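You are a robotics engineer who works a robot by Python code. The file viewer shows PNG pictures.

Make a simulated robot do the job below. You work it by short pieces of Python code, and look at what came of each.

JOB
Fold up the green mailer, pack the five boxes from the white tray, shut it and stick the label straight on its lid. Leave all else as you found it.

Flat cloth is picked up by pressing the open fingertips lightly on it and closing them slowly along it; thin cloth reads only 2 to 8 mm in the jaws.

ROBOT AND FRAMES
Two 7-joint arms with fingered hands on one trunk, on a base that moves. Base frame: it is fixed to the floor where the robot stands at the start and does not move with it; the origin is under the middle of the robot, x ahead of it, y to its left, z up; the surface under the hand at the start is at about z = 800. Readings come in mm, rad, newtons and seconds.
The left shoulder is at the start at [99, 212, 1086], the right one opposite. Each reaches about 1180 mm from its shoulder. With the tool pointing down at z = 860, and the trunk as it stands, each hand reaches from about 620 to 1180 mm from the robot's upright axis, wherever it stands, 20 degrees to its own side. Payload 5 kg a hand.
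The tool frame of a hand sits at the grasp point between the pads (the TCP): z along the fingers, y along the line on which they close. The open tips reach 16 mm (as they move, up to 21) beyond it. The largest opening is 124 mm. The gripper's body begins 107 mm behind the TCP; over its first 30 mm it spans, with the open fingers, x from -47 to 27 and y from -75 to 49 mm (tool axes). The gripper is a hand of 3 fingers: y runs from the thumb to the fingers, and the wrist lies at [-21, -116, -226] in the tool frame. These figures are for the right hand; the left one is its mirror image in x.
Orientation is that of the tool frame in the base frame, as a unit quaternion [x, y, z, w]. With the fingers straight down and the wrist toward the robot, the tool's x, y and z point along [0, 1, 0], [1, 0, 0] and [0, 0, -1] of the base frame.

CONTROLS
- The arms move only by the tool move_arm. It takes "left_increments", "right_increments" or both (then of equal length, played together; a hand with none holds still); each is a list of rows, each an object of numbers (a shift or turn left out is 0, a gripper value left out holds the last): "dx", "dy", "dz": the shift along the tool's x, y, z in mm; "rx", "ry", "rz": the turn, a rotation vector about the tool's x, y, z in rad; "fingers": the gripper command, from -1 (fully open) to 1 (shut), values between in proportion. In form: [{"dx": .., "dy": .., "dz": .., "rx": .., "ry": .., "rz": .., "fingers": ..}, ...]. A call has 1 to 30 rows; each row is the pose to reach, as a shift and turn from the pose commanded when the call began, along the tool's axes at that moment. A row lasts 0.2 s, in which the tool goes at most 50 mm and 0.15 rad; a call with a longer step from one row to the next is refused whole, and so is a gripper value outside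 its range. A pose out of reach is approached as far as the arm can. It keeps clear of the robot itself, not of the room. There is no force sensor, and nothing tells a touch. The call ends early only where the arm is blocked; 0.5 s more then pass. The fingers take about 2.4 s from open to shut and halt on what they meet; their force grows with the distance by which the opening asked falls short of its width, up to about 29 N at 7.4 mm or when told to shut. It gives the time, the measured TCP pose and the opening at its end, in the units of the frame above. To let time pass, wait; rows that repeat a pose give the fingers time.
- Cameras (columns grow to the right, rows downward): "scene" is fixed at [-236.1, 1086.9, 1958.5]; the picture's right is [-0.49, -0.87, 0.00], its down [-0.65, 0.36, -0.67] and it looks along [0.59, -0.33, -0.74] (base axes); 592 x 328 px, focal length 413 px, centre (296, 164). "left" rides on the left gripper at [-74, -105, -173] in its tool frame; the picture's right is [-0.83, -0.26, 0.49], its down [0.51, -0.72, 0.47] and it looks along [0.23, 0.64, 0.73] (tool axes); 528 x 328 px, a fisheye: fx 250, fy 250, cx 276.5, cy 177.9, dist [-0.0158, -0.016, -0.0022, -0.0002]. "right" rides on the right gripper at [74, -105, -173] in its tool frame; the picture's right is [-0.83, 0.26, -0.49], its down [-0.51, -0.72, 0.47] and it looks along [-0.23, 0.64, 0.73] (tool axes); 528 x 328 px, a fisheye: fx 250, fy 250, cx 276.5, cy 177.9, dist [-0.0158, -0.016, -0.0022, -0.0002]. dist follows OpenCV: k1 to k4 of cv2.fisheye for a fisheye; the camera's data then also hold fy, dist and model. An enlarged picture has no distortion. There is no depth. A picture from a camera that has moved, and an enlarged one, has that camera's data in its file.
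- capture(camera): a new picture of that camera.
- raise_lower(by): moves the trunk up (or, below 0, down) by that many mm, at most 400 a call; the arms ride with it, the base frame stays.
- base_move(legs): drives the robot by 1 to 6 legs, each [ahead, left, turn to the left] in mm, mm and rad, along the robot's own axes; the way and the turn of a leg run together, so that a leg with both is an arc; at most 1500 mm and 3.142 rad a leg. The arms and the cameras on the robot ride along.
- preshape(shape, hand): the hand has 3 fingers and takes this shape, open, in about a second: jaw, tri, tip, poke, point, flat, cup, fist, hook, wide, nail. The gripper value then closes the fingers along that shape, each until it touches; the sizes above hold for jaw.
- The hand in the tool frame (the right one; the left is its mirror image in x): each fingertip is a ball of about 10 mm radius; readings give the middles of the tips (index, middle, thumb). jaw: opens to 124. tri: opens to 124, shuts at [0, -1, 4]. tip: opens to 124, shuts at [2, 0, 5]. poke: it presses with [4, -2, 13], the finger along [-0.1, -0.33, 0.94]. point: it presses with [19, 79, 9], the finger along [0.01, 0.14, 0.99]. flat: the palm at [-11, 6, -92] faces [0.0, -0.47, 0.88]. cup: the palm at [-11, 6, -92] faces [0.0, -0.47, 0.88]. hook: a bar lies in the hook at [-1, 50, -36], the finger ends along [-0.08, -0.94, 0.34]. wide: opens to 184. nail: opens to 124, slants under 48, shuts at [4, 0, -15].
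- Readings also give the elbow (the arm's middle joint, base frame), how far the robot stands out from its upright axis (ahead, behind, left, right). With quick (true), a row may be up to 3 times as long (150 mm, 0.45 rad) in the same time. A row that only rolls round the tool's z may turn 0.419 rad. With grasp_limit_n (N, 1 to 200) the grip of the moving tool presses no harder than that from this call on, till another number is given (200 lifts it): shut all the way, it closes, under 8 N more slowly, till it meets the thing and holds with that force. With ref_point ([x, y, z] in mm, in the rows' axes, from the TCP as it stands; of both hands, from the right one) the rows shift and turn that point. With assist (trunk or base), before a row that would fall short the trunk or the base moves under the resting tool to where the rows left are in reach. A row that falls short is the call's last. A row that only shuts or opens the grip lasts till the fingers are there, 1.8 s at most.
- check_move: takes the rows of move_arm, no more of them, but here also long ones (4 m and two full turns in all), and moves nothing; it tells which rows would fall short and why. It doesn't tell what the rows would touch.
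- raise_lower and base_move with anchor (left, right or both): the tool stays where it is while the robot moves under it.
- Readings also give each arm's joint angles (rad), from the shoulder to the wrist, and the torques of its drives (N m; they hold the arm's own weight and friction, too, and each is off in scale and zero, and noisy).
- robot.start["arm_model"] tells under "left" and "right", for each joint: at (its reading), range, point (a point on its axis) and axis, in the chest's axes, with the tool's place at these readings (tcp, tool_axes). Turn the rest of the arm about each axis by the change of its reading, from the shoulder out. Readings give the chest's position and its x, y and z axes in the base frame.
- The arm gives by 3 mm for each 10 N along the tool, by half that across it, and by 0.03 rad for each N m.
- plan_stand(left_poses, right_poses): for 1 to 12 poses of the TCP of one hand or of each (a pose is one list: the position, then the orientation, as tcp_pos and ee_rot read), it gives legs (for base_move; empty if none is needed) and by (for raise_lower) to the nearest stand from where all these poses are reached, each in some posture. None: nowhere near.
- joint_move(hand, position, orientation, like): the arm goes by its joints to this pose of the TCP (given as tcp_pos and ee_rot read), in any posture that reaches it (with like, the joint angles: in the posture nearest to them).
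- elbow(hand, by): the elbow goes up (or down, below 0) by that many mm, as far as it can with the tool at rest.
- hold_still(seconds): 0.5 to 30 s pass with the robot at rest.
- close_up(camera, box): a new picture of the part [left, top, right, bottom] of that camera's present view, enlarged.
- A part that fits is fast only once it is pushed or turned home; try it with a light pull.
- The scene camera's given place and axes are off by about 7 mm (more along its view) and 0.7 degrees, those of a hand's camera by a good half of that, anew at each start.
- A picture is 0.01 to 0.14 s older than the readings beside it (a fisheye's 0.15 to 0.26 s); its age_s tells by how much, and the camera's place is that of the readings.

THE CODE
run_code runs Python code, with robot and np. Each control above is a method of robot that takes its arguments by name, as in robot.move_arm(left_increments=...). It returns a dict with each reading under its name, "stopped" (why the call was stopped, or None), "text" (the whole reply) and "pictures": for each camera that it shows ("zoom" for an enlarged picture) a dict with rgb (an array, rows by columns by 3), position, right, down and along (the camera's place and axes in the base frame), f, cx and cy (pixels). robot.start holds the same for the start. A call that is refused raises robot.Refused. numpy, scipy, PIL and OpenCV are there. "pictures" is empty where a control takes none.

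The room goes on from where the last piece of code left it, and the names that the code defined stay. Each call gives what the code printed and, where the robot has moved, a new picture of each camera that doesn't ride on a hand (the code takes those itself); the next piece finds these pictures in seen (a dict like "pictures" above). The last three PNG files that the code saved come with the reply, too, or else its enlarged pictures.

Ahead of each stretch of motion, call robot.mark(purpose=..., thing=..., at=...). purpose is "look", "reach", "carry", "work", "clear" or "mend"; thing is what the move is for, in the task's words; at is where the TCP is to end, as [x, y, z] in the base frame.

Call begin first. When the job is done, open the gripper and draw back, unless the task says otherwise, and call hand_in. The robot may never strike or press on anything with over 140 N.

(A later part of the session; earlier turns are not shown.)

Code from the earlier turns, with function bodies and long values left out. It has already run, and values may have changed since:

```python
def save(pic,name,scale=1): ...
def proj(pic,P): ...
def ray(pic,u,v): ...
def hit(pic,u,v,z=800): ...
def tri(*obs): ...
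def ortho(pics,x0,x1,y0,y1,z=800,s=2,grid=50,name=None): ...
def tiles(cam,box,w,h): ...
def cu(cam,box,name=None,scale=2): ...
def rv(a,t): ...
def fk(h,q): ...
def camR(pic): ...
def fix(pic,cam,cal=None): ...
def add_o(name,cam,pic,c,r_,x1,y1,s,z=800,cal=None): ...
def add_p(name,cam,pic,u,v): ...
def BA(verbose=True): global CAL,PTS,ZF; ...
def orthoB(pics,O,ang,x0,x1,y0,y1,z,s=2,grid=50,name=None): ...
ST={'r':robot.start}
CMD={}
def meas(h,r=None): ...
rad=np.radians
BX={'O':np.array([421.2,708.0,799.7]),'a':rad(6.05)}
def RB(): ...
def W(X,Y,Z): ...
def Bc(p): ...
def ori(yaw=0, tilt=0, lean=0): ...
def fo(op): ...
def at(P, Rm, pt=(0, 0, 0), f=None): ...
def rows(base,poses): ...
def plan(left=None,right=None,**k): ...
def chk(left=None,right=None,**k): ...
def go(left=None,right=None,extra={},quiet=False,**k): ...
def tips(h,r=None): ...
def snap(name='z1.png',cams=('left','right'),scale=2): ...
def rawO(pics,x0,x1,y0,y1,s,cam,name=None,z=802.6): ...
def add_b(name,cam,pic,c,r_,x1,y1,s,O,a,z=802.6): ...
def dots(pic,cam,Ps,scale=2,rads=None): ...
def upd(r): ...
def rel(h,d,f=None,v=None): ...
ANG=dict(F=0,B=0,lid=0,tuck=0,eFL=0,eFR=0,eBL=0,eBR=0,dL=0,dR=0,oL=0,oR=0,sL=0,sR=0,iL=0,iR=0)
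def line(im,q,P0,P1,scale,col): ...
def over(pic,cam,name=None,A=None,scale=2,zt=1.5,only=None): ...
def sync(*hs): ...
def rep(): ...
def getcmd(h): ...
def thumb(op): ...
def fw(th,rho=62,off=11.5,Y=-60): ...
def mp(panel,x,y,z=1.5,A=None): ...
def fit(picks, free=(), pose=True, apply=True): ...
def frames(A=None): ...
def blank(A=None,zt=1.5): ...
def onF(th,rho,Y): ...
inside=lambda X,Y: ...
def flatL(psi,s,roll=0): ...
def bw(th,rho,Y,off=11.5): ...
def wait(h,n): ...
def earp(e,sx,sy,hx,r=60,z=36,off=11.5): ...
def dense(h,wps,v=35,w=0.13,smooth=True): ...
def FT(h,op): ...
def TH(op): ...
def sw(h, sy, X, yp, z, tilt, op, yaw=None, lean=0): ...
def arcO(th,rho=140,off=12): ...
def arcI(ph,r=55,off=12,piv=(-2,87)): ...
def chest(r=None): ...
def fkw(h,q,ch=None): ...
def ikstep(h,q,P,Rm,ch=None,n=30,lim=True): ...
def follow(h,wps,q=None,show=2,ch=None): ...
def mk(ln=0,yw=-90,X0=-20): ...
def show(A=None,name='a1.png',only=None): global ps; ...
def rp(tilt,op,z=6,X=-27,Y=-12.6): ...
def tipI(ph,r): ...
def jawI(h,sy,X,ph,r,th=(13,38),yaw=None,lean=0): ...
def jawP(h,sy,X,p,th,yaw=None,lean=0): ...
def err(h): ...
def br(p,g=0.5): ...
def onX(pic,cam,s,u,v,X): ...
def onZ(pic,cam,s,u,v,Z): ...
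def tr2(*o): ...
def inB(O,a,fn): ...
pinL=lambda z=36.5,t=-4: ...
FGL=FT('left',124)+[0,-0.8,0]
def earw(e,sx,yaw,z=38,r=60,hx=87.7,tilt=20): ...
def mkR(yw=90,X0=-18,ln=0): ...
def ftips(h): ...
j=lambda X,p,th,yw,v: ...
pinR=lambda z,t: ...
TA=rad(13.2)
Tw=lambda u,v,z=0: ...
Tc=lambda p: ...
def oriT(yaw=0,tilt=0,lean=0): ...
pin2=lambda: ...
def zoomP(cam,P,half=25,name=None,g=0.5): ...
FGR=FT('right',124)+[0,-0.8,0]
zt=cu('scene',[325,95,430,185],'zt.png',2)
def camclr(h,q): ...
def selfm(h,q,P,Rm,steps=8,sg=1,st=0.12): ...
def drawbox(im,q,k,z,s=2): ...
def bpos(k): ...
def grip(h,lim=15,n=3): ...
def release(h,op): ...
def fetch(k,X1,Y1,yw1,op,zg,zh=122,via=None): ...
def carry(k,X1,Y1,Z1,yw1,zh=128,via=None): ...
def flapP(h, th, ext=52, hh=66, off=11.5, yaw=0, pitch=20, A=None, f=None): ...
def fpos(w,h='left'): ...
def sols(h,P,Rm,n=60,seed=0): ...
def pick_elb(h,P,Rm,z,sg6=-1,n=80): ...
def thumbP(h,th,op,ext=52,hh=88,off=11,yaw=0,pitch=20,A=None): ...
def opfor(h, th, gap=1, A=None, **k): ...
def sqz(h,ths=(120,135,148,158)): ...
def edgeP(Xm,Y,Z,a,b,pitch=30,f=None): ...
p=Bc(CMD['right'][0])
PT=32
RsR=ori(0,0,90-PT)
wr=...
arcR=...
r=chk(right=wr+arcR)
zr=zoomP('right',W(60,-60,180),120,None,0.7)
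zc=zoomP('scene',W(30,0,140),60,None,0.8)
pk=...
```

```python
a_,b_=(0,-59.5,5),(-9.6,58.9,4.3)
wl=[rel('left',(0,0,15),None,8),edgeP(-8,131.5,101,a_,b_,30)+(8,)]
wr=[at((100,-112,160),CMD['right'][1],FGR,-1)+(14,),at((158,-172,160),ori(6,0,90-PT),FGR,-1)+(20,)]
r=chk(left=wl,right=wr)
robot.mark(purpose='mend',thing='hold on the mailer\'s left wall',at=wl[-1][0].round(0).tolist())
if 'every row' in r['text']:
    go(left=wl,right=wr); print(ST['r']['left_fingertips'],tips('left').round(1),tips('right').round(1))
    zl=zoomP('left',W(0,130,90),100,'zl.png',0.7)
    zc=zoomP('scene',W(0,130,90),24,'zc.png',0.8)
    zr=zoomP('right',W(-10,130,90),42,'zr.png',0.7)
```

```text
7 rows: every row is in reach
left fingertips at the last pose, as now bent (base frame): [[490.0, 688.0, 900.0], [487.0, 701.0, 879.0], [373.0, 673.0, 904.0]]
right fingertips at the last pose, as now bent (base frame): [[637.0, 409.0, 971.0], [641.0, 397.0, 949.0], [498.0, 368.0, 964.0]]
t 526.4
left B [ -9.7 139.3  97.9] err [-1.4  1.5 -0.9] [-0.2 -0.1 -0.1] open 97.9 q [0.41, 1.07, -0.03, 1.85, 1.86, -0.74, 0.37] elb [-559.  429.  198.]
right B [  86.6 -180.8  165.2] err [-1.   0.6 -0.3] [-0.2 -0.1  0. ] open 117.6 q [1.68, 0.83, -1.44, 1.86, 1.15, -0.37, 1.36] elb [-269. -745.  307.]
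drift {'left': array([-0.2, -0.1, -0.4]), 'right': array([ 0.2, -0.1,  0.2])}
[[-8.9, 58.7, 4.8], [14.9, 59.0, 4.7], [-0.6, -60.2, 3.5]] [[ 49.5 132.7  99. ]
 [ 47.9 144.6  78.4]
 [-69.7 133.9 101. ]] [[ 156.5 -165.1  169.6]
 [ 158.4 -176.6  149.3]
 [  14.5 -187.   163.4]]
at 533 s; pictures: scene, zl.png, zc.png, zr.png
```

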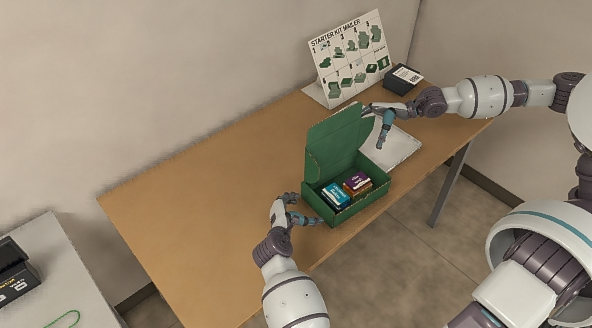

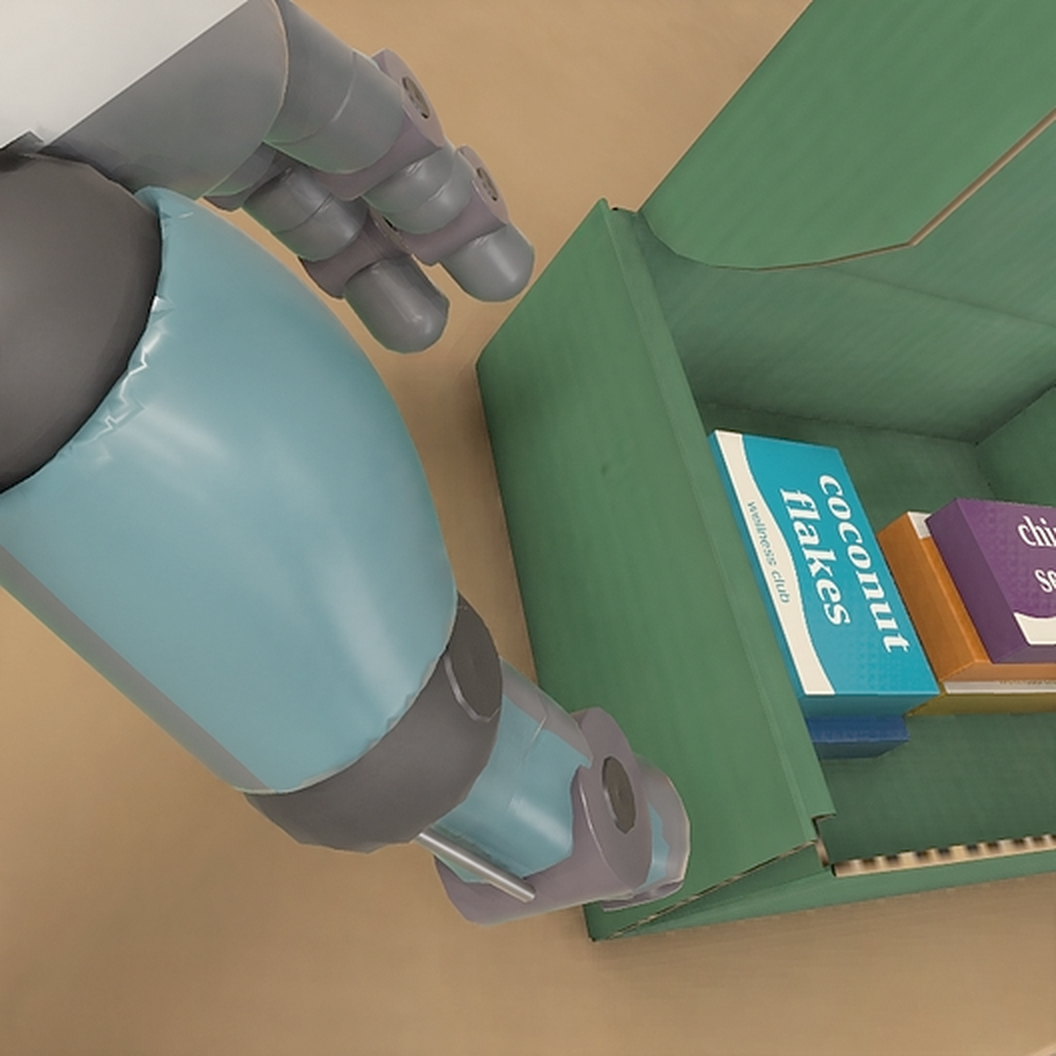

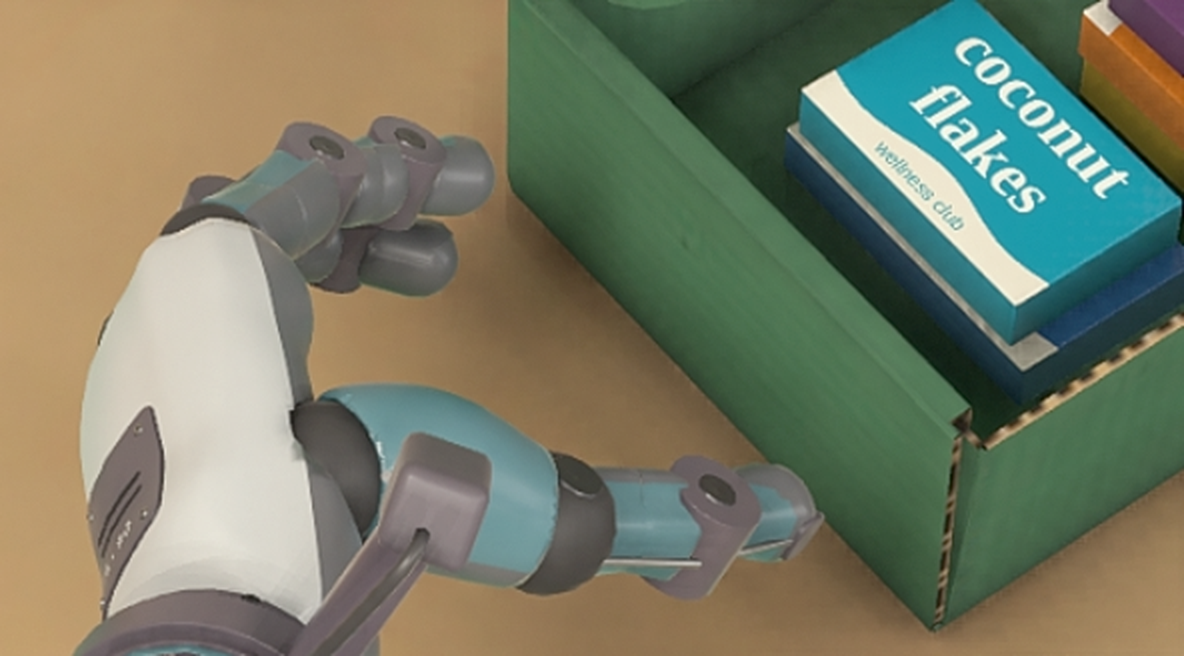

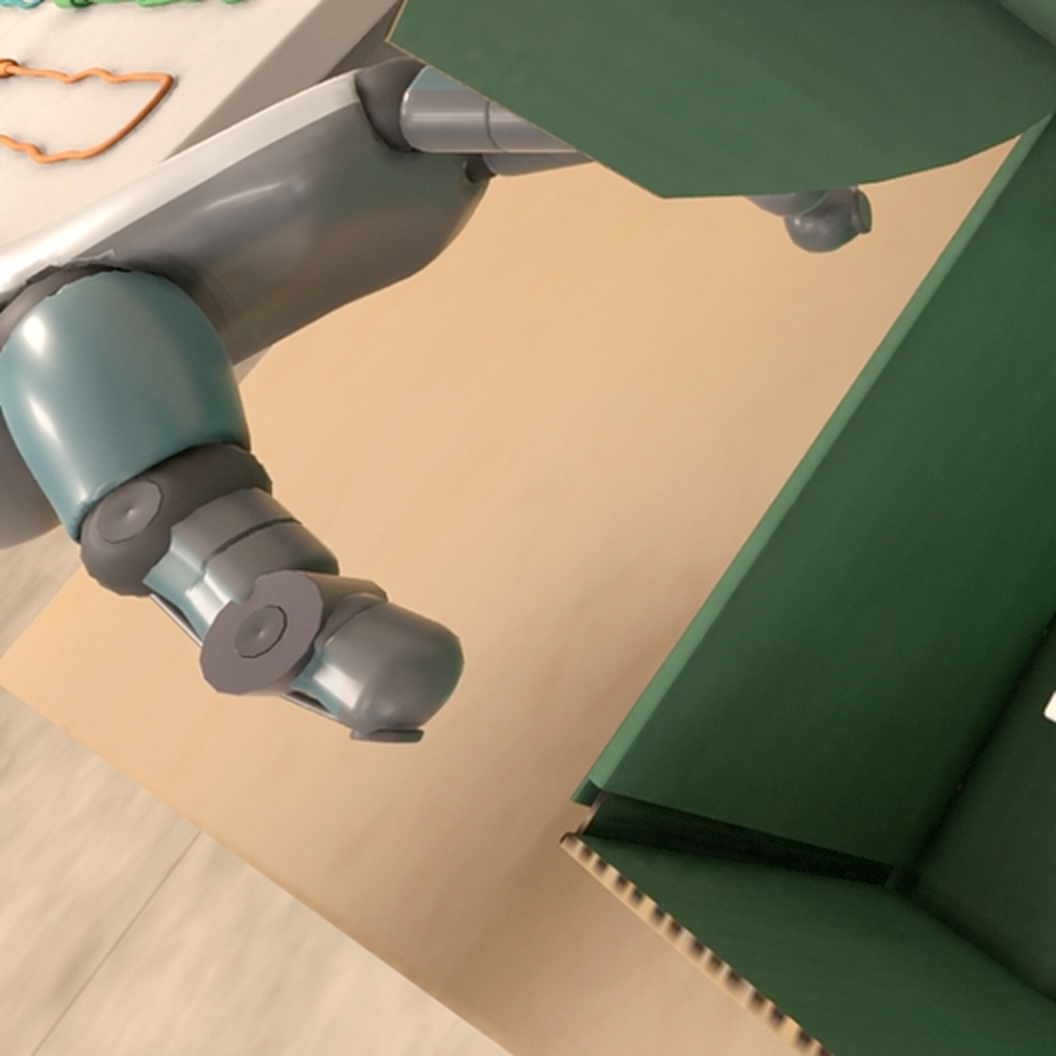

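```python
zc2=zoomP('scene',W(10,-40,130),58,'zc.png',0.8)
zr2=zoomP('right',W(40,-40,150),130,'zr.png',0.7)
```

```text
at 537 s; pictures: zc.png, zr.png
```

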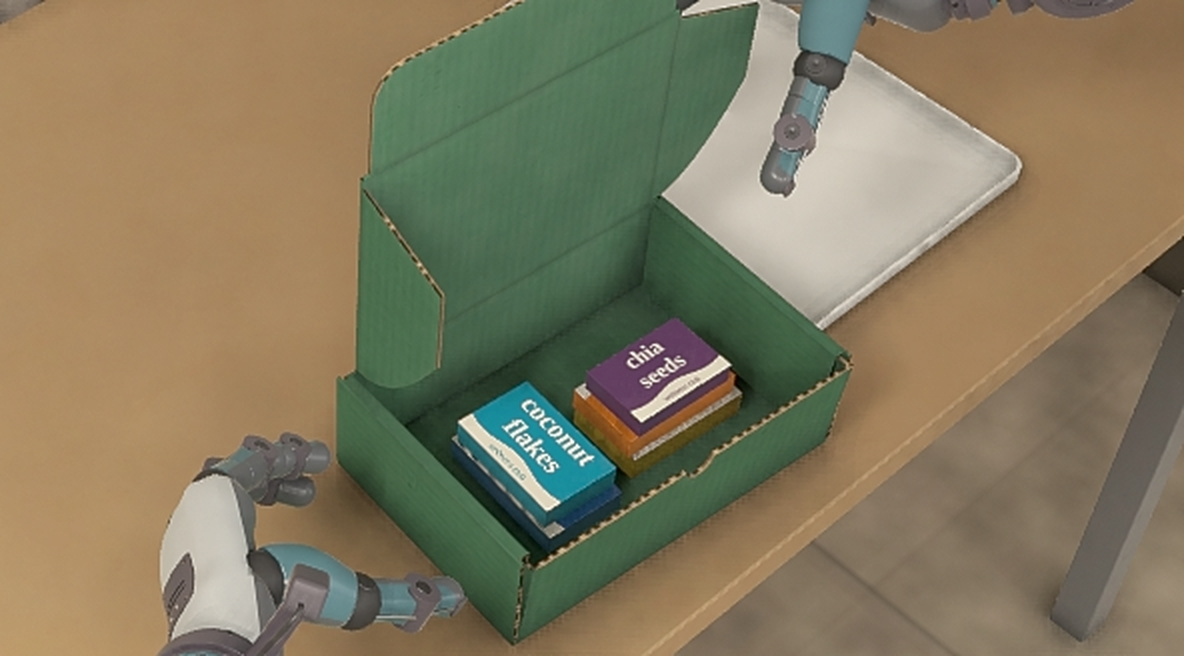

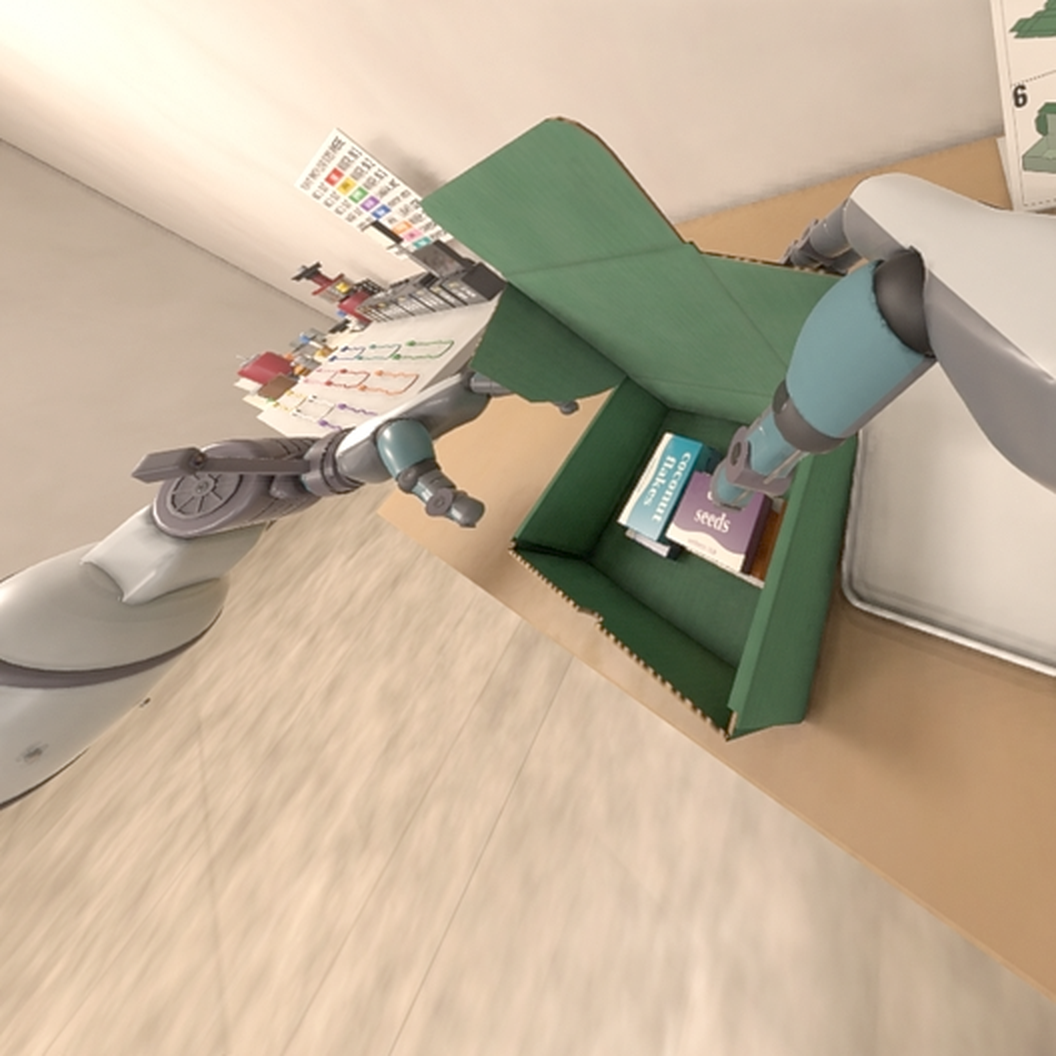

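```python
pk=[(zr2,'right',2,692,243,'lid',330.5,-118,1.5),(zr2,'right',2,501,276,'lid',330.5,118,3),(zr2,'right',2,471,369,'dL',298,190,1.5),(zr2,'right',2,512,547,'F',-165.5,125.5,1.5),(zr2,'right',2,729,737,'F',-165.5,-125.5,1.5),(zr2,'right',2,805,722,'base',-86,-129,0),
(zc2,'scene',2,363,178,'lid',330.5,118,1.5),(zc2,'scene',2,681,10,'lid',330.5,-118,1.5),(zc2,'scene',2,443,297,'dL',298,190,1.5),(zc2,'scene',2,851,365,'F',-165.5,-125.5,1.5),(zc2,'scene',2,531,567,'F',-165.5,125.5,1.5),(zc2,'scene',2,829,435,'base',-86,-129,0),(zc2,'scene',2,513,644,'base',-86,129,0),(zc2,'scene',2,339,462,'base',86,129,0),(zc2,'scene',2,758,4,'dR',298,-190,1.5),
(zl,'left',2,592,940,'base',-86,129,0),(zl,'left',2,477,366,'base',86,129,0),(zl,'left',2,834,870,'F',-165.5,125.5,1.5),(zl,'left',2,913,244,'dL',237.5,190,1.5)]
fit(pk,free=('B','lid','dL','dR'))
print(tips('right').round(1),tips('left').round(1))
for X,Y in [(-86,-129),(-86,129),(86,-129),(86,129)]: print(Tc(W(X,Y,0)).round(0))
print('tray corner now',hit(fix(zc2,'scene'),1019/2,165/2,814).round(0),'before',hit(fix(zt,'scene'),912/2,362/2,814).round(0))
print([Tc(hit(fix(zr2,'right'),u/2,v/2,814)).round(0) for u,v in [(856,470),(846,570),(870,610),(1050,670)]])
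print(np.round(Tc(hit(fix(zr2,'right'),700/2,755/2,800))), np.round(Tc(hit(fix(zr2,'right'),1040/2,985/2,800))))
```

```text
shift [ 17.1 -51.9   0.3] {'B': 91.2, 'lid': -0.3, 'dL': 91.0, 'dR': -0.8} res [2.1 1.6 1.1 1.  0.8 0.7 1.7 0.8 1.  1.  1.9 3.7 2.3 0.8 0.6 1.5 2.9 2.7 0.9]
pose [481.9 502.1 800. ] 8.25302900683625
[[ 138.8 -114.   169.6]
 [ 140.6 -125.5  149.3]
 [  -3.4 -135.1  163.4]] [[ 33.4 184.4  99. ]
 [ 31.9 196.3  78.4]
 [-85.8 186.3 101. ]]
[  29. -350.    0.]
[ 52. -93.   0.]
[ 201. -365.    0.]
[ 223. -108.    0.]
tray corner now [540. 106. 814.] before [538. 108. 814.]
[array([ 175., -368.,   14.]), array([ 108., -370.,   14.]), array([  91., -388.,   14.]), array([  92., -483.,   14.])]
[  -7. -285.    0.] [  -3. -464.    0.]
at 537 s; pictures: none, as the robot has not moved
```

```python
wl=[edgeP(-6,145,104,a_,b_,30)+(25,),edgeP(-6,131,101,a_,b_,30)+(8,)]
robot.mark(purpose='mend',thing='hold on the mailer\'s left wall',at=wl[-1][0].round(0).tolist())
go(left=wl); print(ST['r']['left_fingertips'],tips('left').round(1))
zl=zoomP('left',W(0,130,90),100,'zl.png',0.7)
zc=zoomP('scene',W(0,130,90),24,'zc.png',0.8)
zr=zoomP('right',W(-10,130,90),42,'zr.png',0.7)
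```

```text
t 538.5
left B [ -5.4 138.1  99.6] err [0.9 0.4 0.1] [-0.  0. -0.] open 97.9 q [0.55, 1.05, -0.18, 1.88, 1.73, -0.69, 0.52] elb [-546.  479.  193.]
right B [  69.1 -129.4  164.8] err [-0.7  0.6 -0.7] [-0.2 -0.   0. ] open 117.6 q [1.68, 0.83, -1.44, 1.86, 1.15, -0.37, 1.36] elb [-290. -692.  307.]
drift {'left': array([-0.2,  0.2,  0.3]), 'right': array([0., 0., 0.])}
[[-8.9, 58.7, 4.8], [14.9, 59.0, 4.7], [-0.6, -60.2, 3.5]] [[ 53.8 131.5 100.6]
 [ 52.2 143.4  80. ]
 [-65.4 132.7 102.8]]
at 545 s; pictures: scene, zl.png, zc.png, zr.png
```

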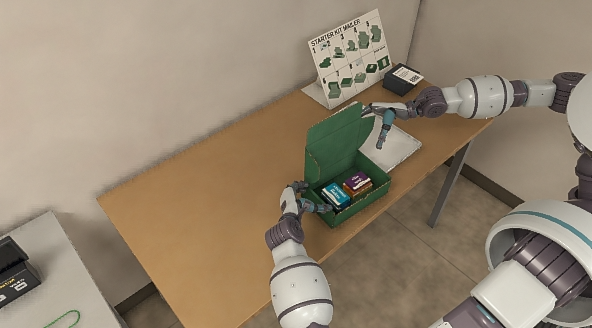

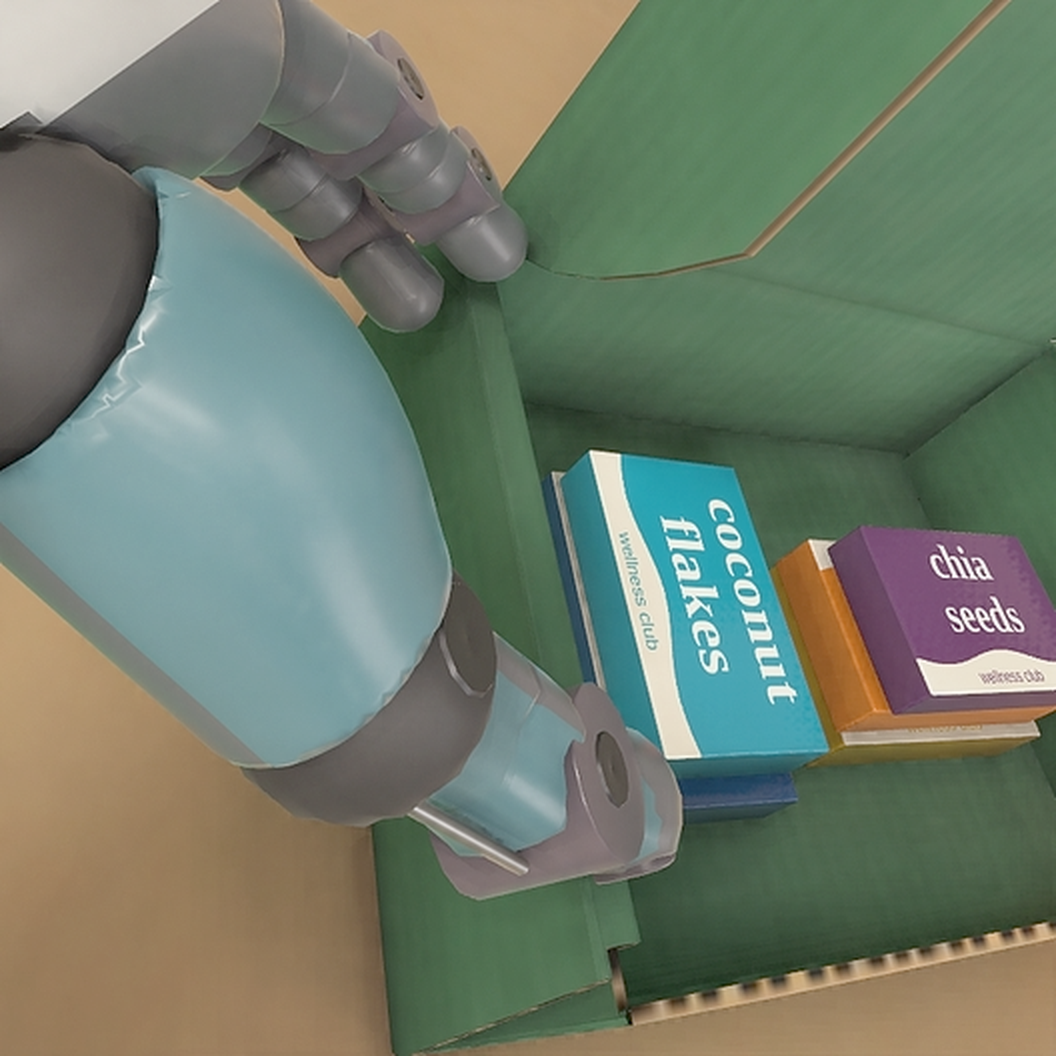

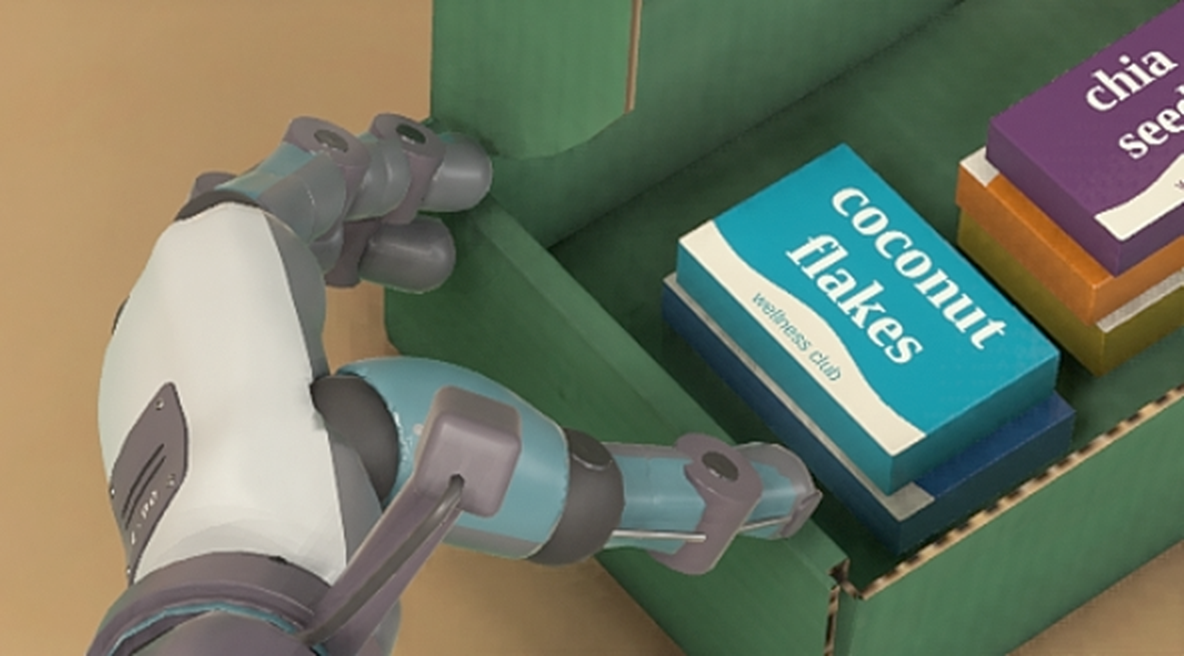

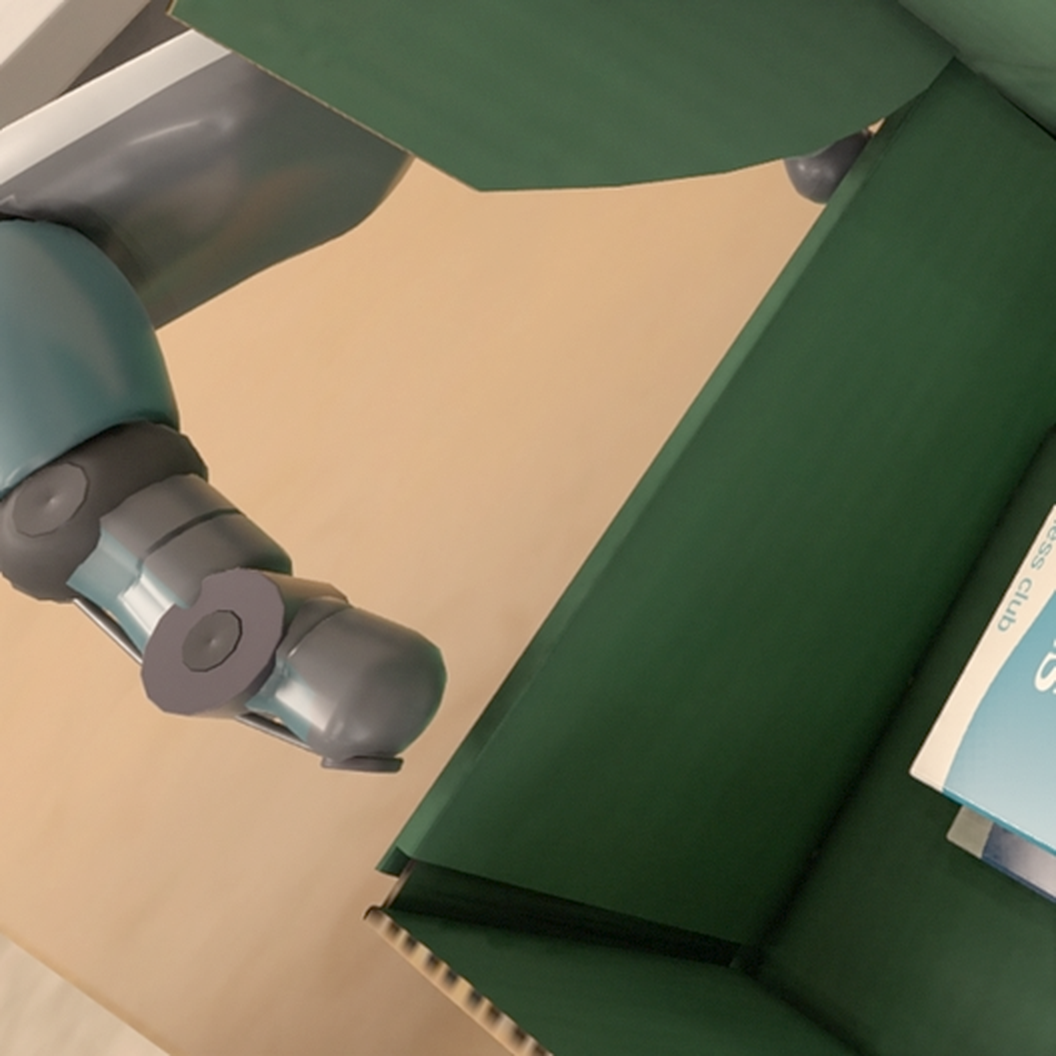

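```python
print('in',[onZ(zl,'left',2,u,v,84.5).round(1).tolist() for u,v in [(505,320),(555,550)]],'out',[onZ(zl,'left',2,u,v,84.5).round(1).tolist() for u,v in [(466,320),(530,630)]])
print('idx',tr2((zl,'left',2,488,242),(zc,'scene',2,453,174)),'thb',tr2((zr,'right',2,382,692),(zc,'scene',2,770,492)),'corner',tr2((zr,'right',2,379,868),(zl,'left',2,611,975),(zc,'scene',2,833,592)))
t0=ST['r']['left_joint torques']
go(left=[rel('left',(0,-0.5,-7),None,5),rel('left',(0,-0.5,-19),None,4)]); print(ST['r']['left_fingertips'],tips('left').round(1),np.round(np.array(ST['r']['left_joint torques'])-t0,1))
zl=zoomP('left',W(0,130,90),100,'zl.png',0.7)
zc=zoomP('scene',W(0,130,90),24,'zc.png',0.8)
```

```text
in [[43.1, 124.1, 84.5], [-14.9, 124.6, 84.5]] out [[41.1, 134.9, 84.5], [-31.4, 134.3, 84.5]]
idx (array([ 59.2, 129.9,  92.6]), array([0., 0.])) thb (array([-64.9, 134. , 101.3]), array([0.9, 0.9])) corner (array([-86.7, 131.1,  83.1]), array([0.1, 0.2, 0.1]))
t 548.6
left B [ -4.8 139.2  90.3] err [ 0.8  1.9 11.1] [-0.7 -0.8 -0.4] open 96.1 q [0.54, 1.02, -0.18, 1.86, 1.75, -0.69, 0.46] elb [-542.  470.  184.]
right B [  67.7 -130.4  165.1] err [-2.1 -0.5 -0.4] [-0.2 -0.   0. ] open 117.6 q [1.68, 0.83, -1.44, 1.86, 1.15, -0.37, 1.36] elb [-290. -692.  307.]
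drift {'left': array([ 0.7,  0.2, -1.2]), 'right': array([0., 0., 0.])}
[[-11.3, 57.9, 4.9], [14.9, 59.0, 4.7], [-4.1, -61.3, 2.5]] [[ 53.7 131.   94.2]
 [ 53.  144.   71.4]
 [-65.7 133.3  96.4]] [-11.3  -2.9 -10.5  -5.4  -2.9  -2.9  -0.7]
at 554 s; pictures: scene, zl.png, zc.png
```

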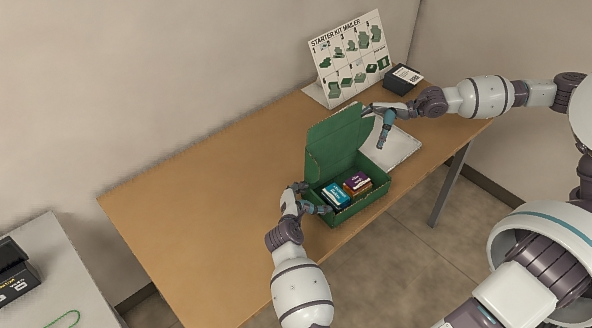

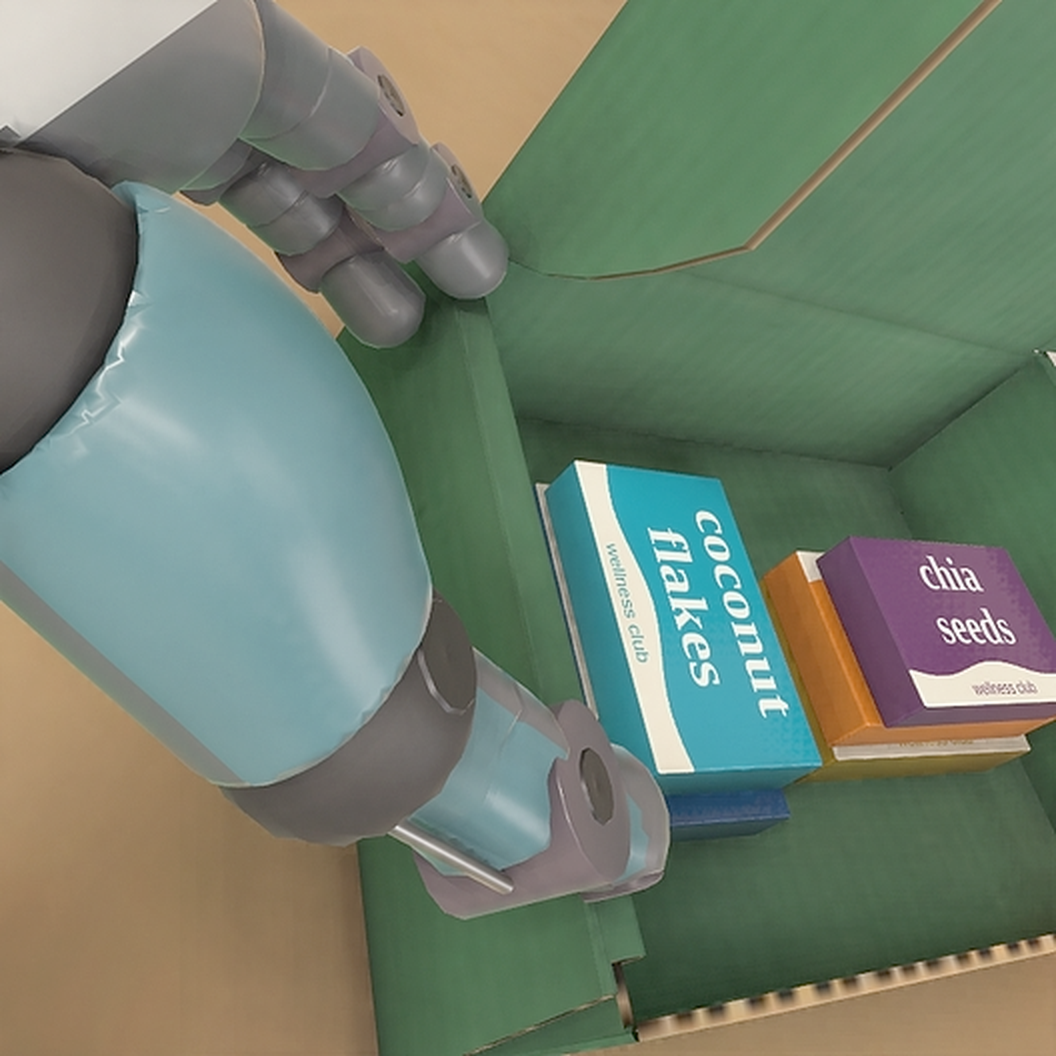

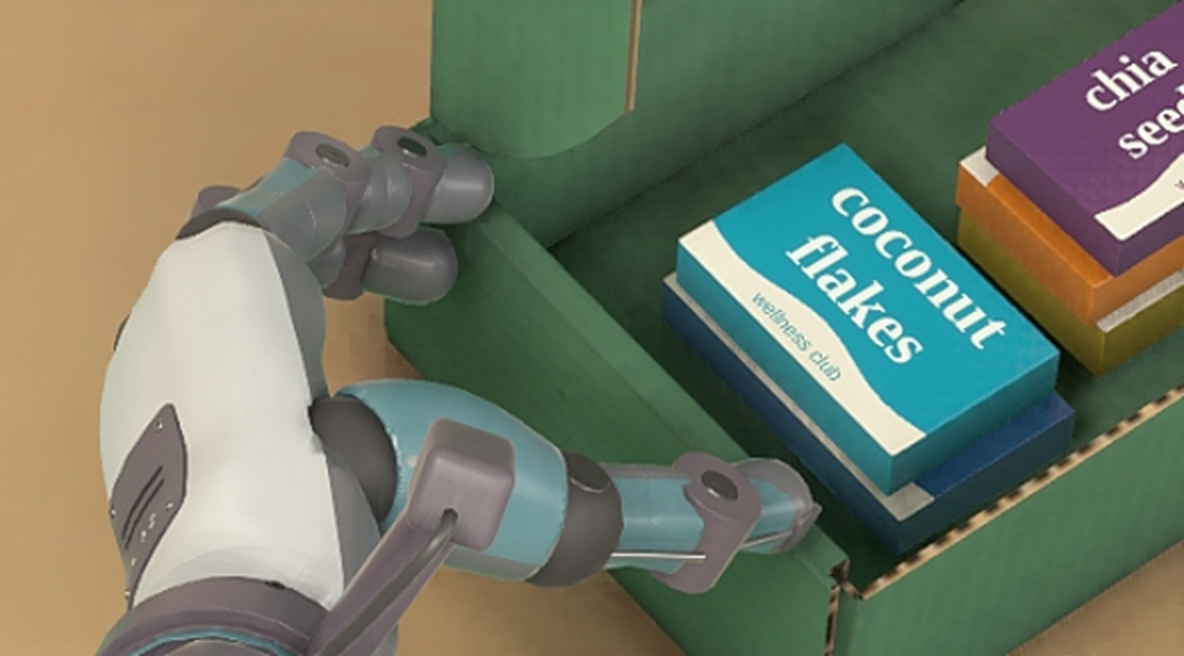

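```python
def turnL(deg,d,c=(-6,131,0)):
    Rz=rv([0,0,1],rad(deg)); c=W(*c); return (c+Rz@(CMD['left'][0]-c)+RB()@np.array(d,float),Rz@CMD['left'][1],None,3.5)
w=[turnL(5.8,(2,10,0))]
robot.mark(purpose='mend',thing='slide the mailer back from the table\'s edge and the tray',at=w[0][0].round(0).tolist())
go(left=w,w=0.022); 
c=W(-6,131,0); BX['O']=c+rv([0,0,1],rad(5))@(BX['O']-c)+RB()@np.array([2,9,0]); BX['a']+=rad(5)
print(ST['r']['left_fingertips'],tips('left').round(1),tips('right').round(1))
zc2=zoomP('scene',W(10,-40,130),58,None,0.8)
over(zc2,'scene','o2.png',only=['base','F','B','lid','oL','oR','dR','dL','tuck'])
zr2=zoomP('right',W(40,-40,150),130,None,0.7)
over(zr2,'right','o1.png',only=['base','F','B','lid','oL','oR','dR','dL','tuck'])
```

```text
t 555.9
left B [ -6.3 148.1  87. ] err [-1.8  0.9  6.4] [-0.7  1.5  0.2] open 98.2 q [0.49, 1.08, -0.18, 1.91, 1.64, -0.59, 0.66] elb [-559.  482.  201.]
right B [  68.2 -130.7  165.3] err [-1.6 -0.7 -0.2] [-0.2 -0.   0. ] open 117.6 q [1.68, 0.83, -1.44, 1.86, 1.15, -0.37, 1.36] elb [-290. -692.  307.]
drift {'left': array([-0.1, -0.1,  1.3]), 'right': array([0., 0., 0.])}
[[-7.6, 58.2, 4.6], [14.9, 59.0, 4.7], [-2.3, -60.7, 3.1]] [[ 51.1 134.5  85.5]
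 [ 49.4 145.4  65.9]
 [-67.6 132.4  93.6]] [[ 113.4 -135.7  169.7]
 [ 114.2 -147.3  149.4]
 [ -30.1 -144.4  163.5]]
at 561 s; pictures: scene, o2.png, o1.png
```

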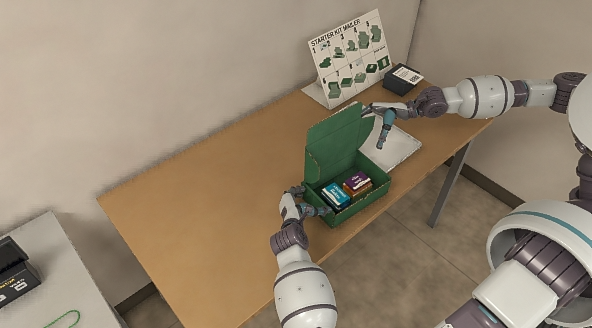

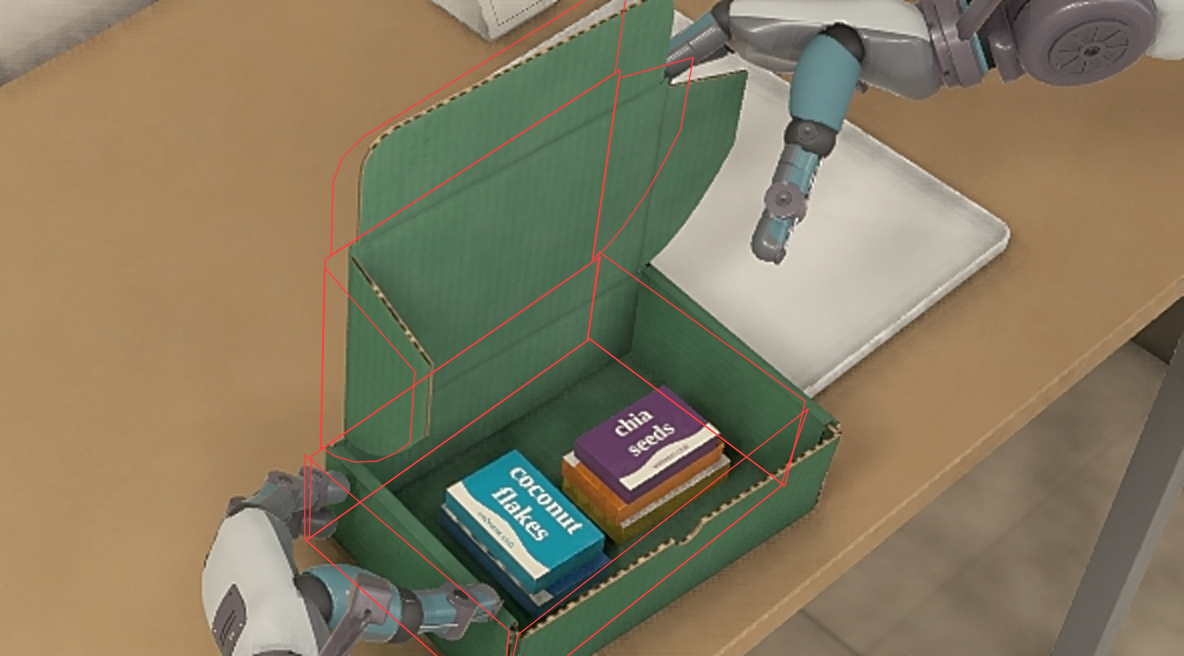

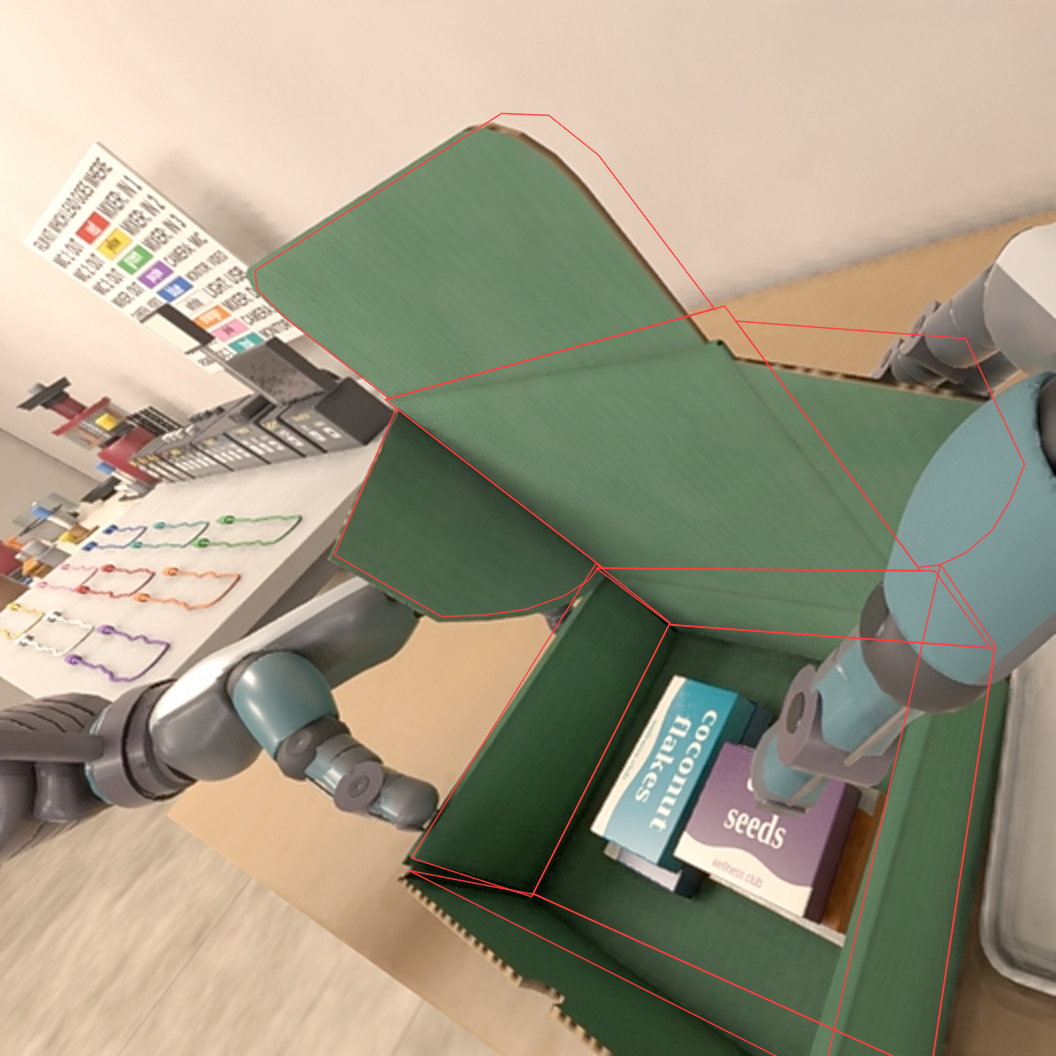

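```python
BX['O']=np.array([481.9,502.1,800.]); BX['a']=rad(8.253)
print(tips('left').round(1))
fJ=1-124/92.
Rp=ori(-65,8,8)
wl0=[rel('left',(0,-1,9),None,3),rel('left',(0,3,22),None,8)]
old=CMD['left']; CMD['left']=wl0[-1][:2]
wl=[at((25,160,118),ori(0,0,-55),FGL,-0.2),at((-35,152,132),ori(-25,4,-32),FGL,fJ),at((-38,92,126),ori(-55,8,0),FGL,fJ),at((-16,42,80),Rp,FGL,fJ)+(25,),at((-15,41,60),Rp,FGL,fJ)+(12,)]
CMD['left']=old
r=chk(left=wl0+wl); q=follow('left',wl0+wl,show=3)
if 'every row' in r['text']:
    robot.mark(purpose='mend',thing='steady the mailer by pressing on the packed boxes',at=wl[-1][0].round(0).tolist())
    go(left=wl0+wl); print(ST['r']['left_fingertips'],tips('left').round(1))
    zc2=zoomP('scene',W(10,-20,130),58,None,0.8)
    over(zc2,'scene','o2.png',only=['base','F','B','lid','oL','oR','dR','dL','tuck'])
    zr2=zoomP('right',W(20,-20,120),120,None,0.7)
    over(zr2,'right','o1.png',only=['base','F','B','lid','oL','oR','dR','dL','tuck'])
```

```text
[[ 52.7 148.5  85.5]
 [ 50.  159.2  65.9]
 [-65.4 136.   93.6]]
21 rows: every row is in reach
left fingertips at the last pose, as now bent (base frame): [[445.0, 545.0, 856.0], [464.0, 557.0, 859.0], [388.0, 648.0, 843.0]]
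1 [ 0.5  1.1 -0.2  1.9  1.6 -0.6  0.6] 0.0 elb [-558.  480.  196.]
4 [ 0.5  1.1 -0.2  1.9  1.6 -0.6  0.7] 0.0 elb [-557.  485.  204.]
7 [ 0.3  1.2  0.   2.   1.8 -0.7  0.3] 0.0 elb [-584.  510.  252.]
10 [ 0.3  1.3  0.1  2.   1.8 -0.8  0.1] 0.0 elb [-579.  524.  296.]
13 [ 0.5  1.3 -0.1  2.1  1.7 -0.9 -0.1] 0.0 elb [-556.  522.  295.]
16 [ 0.7  1.2 -0.2  2.1  1.6 -1.  -0.4] 0.0 elb [-527.  510.  268.]
19 [ 0.8  1.1 -0.4  2.1  1.4 -1.  -0.6] 0.0 elb [-484.  472.  208.]
21 [ 0.8  1.  -0.4  2.   1.4 -1.  -0.6] 0.0 elb [-487.  467.  198.]
t 568.4
left B [-46.3 105.7  52.6] err [ 1.2  1.3 -1.2] [-0.1  0.2  0.3] open 121.1 q [0.78, 1.03, -0.39, 2.04, 1.39, -1.02, -0.61] elb [-488.  471.  194.]
right B [  68.9 -130.3  165.3] err [-1.  -0.4 -0.2] [-0.2 -0.   0. ] open 117.6 q [1.68, 0.83, -1.44, 1.86, 1.15, -0.37, 1.36] elb [-290. -692.  307.]
drift {'left': array([-0. ,  0.1, -0.2]), 'right': array([0., 0., 0.])}
[[-9.1, 69.0, 5.3], [16.5, 70.4, 4.6], [0.2, -73.2, 1.9]] [[-25.4  39.2  55.7]
 [ -2.1  48.8  60. ]
 [-75.6 171.8  40.7]]
at 573 s; pictures: scene, o2.png, o1.png
```

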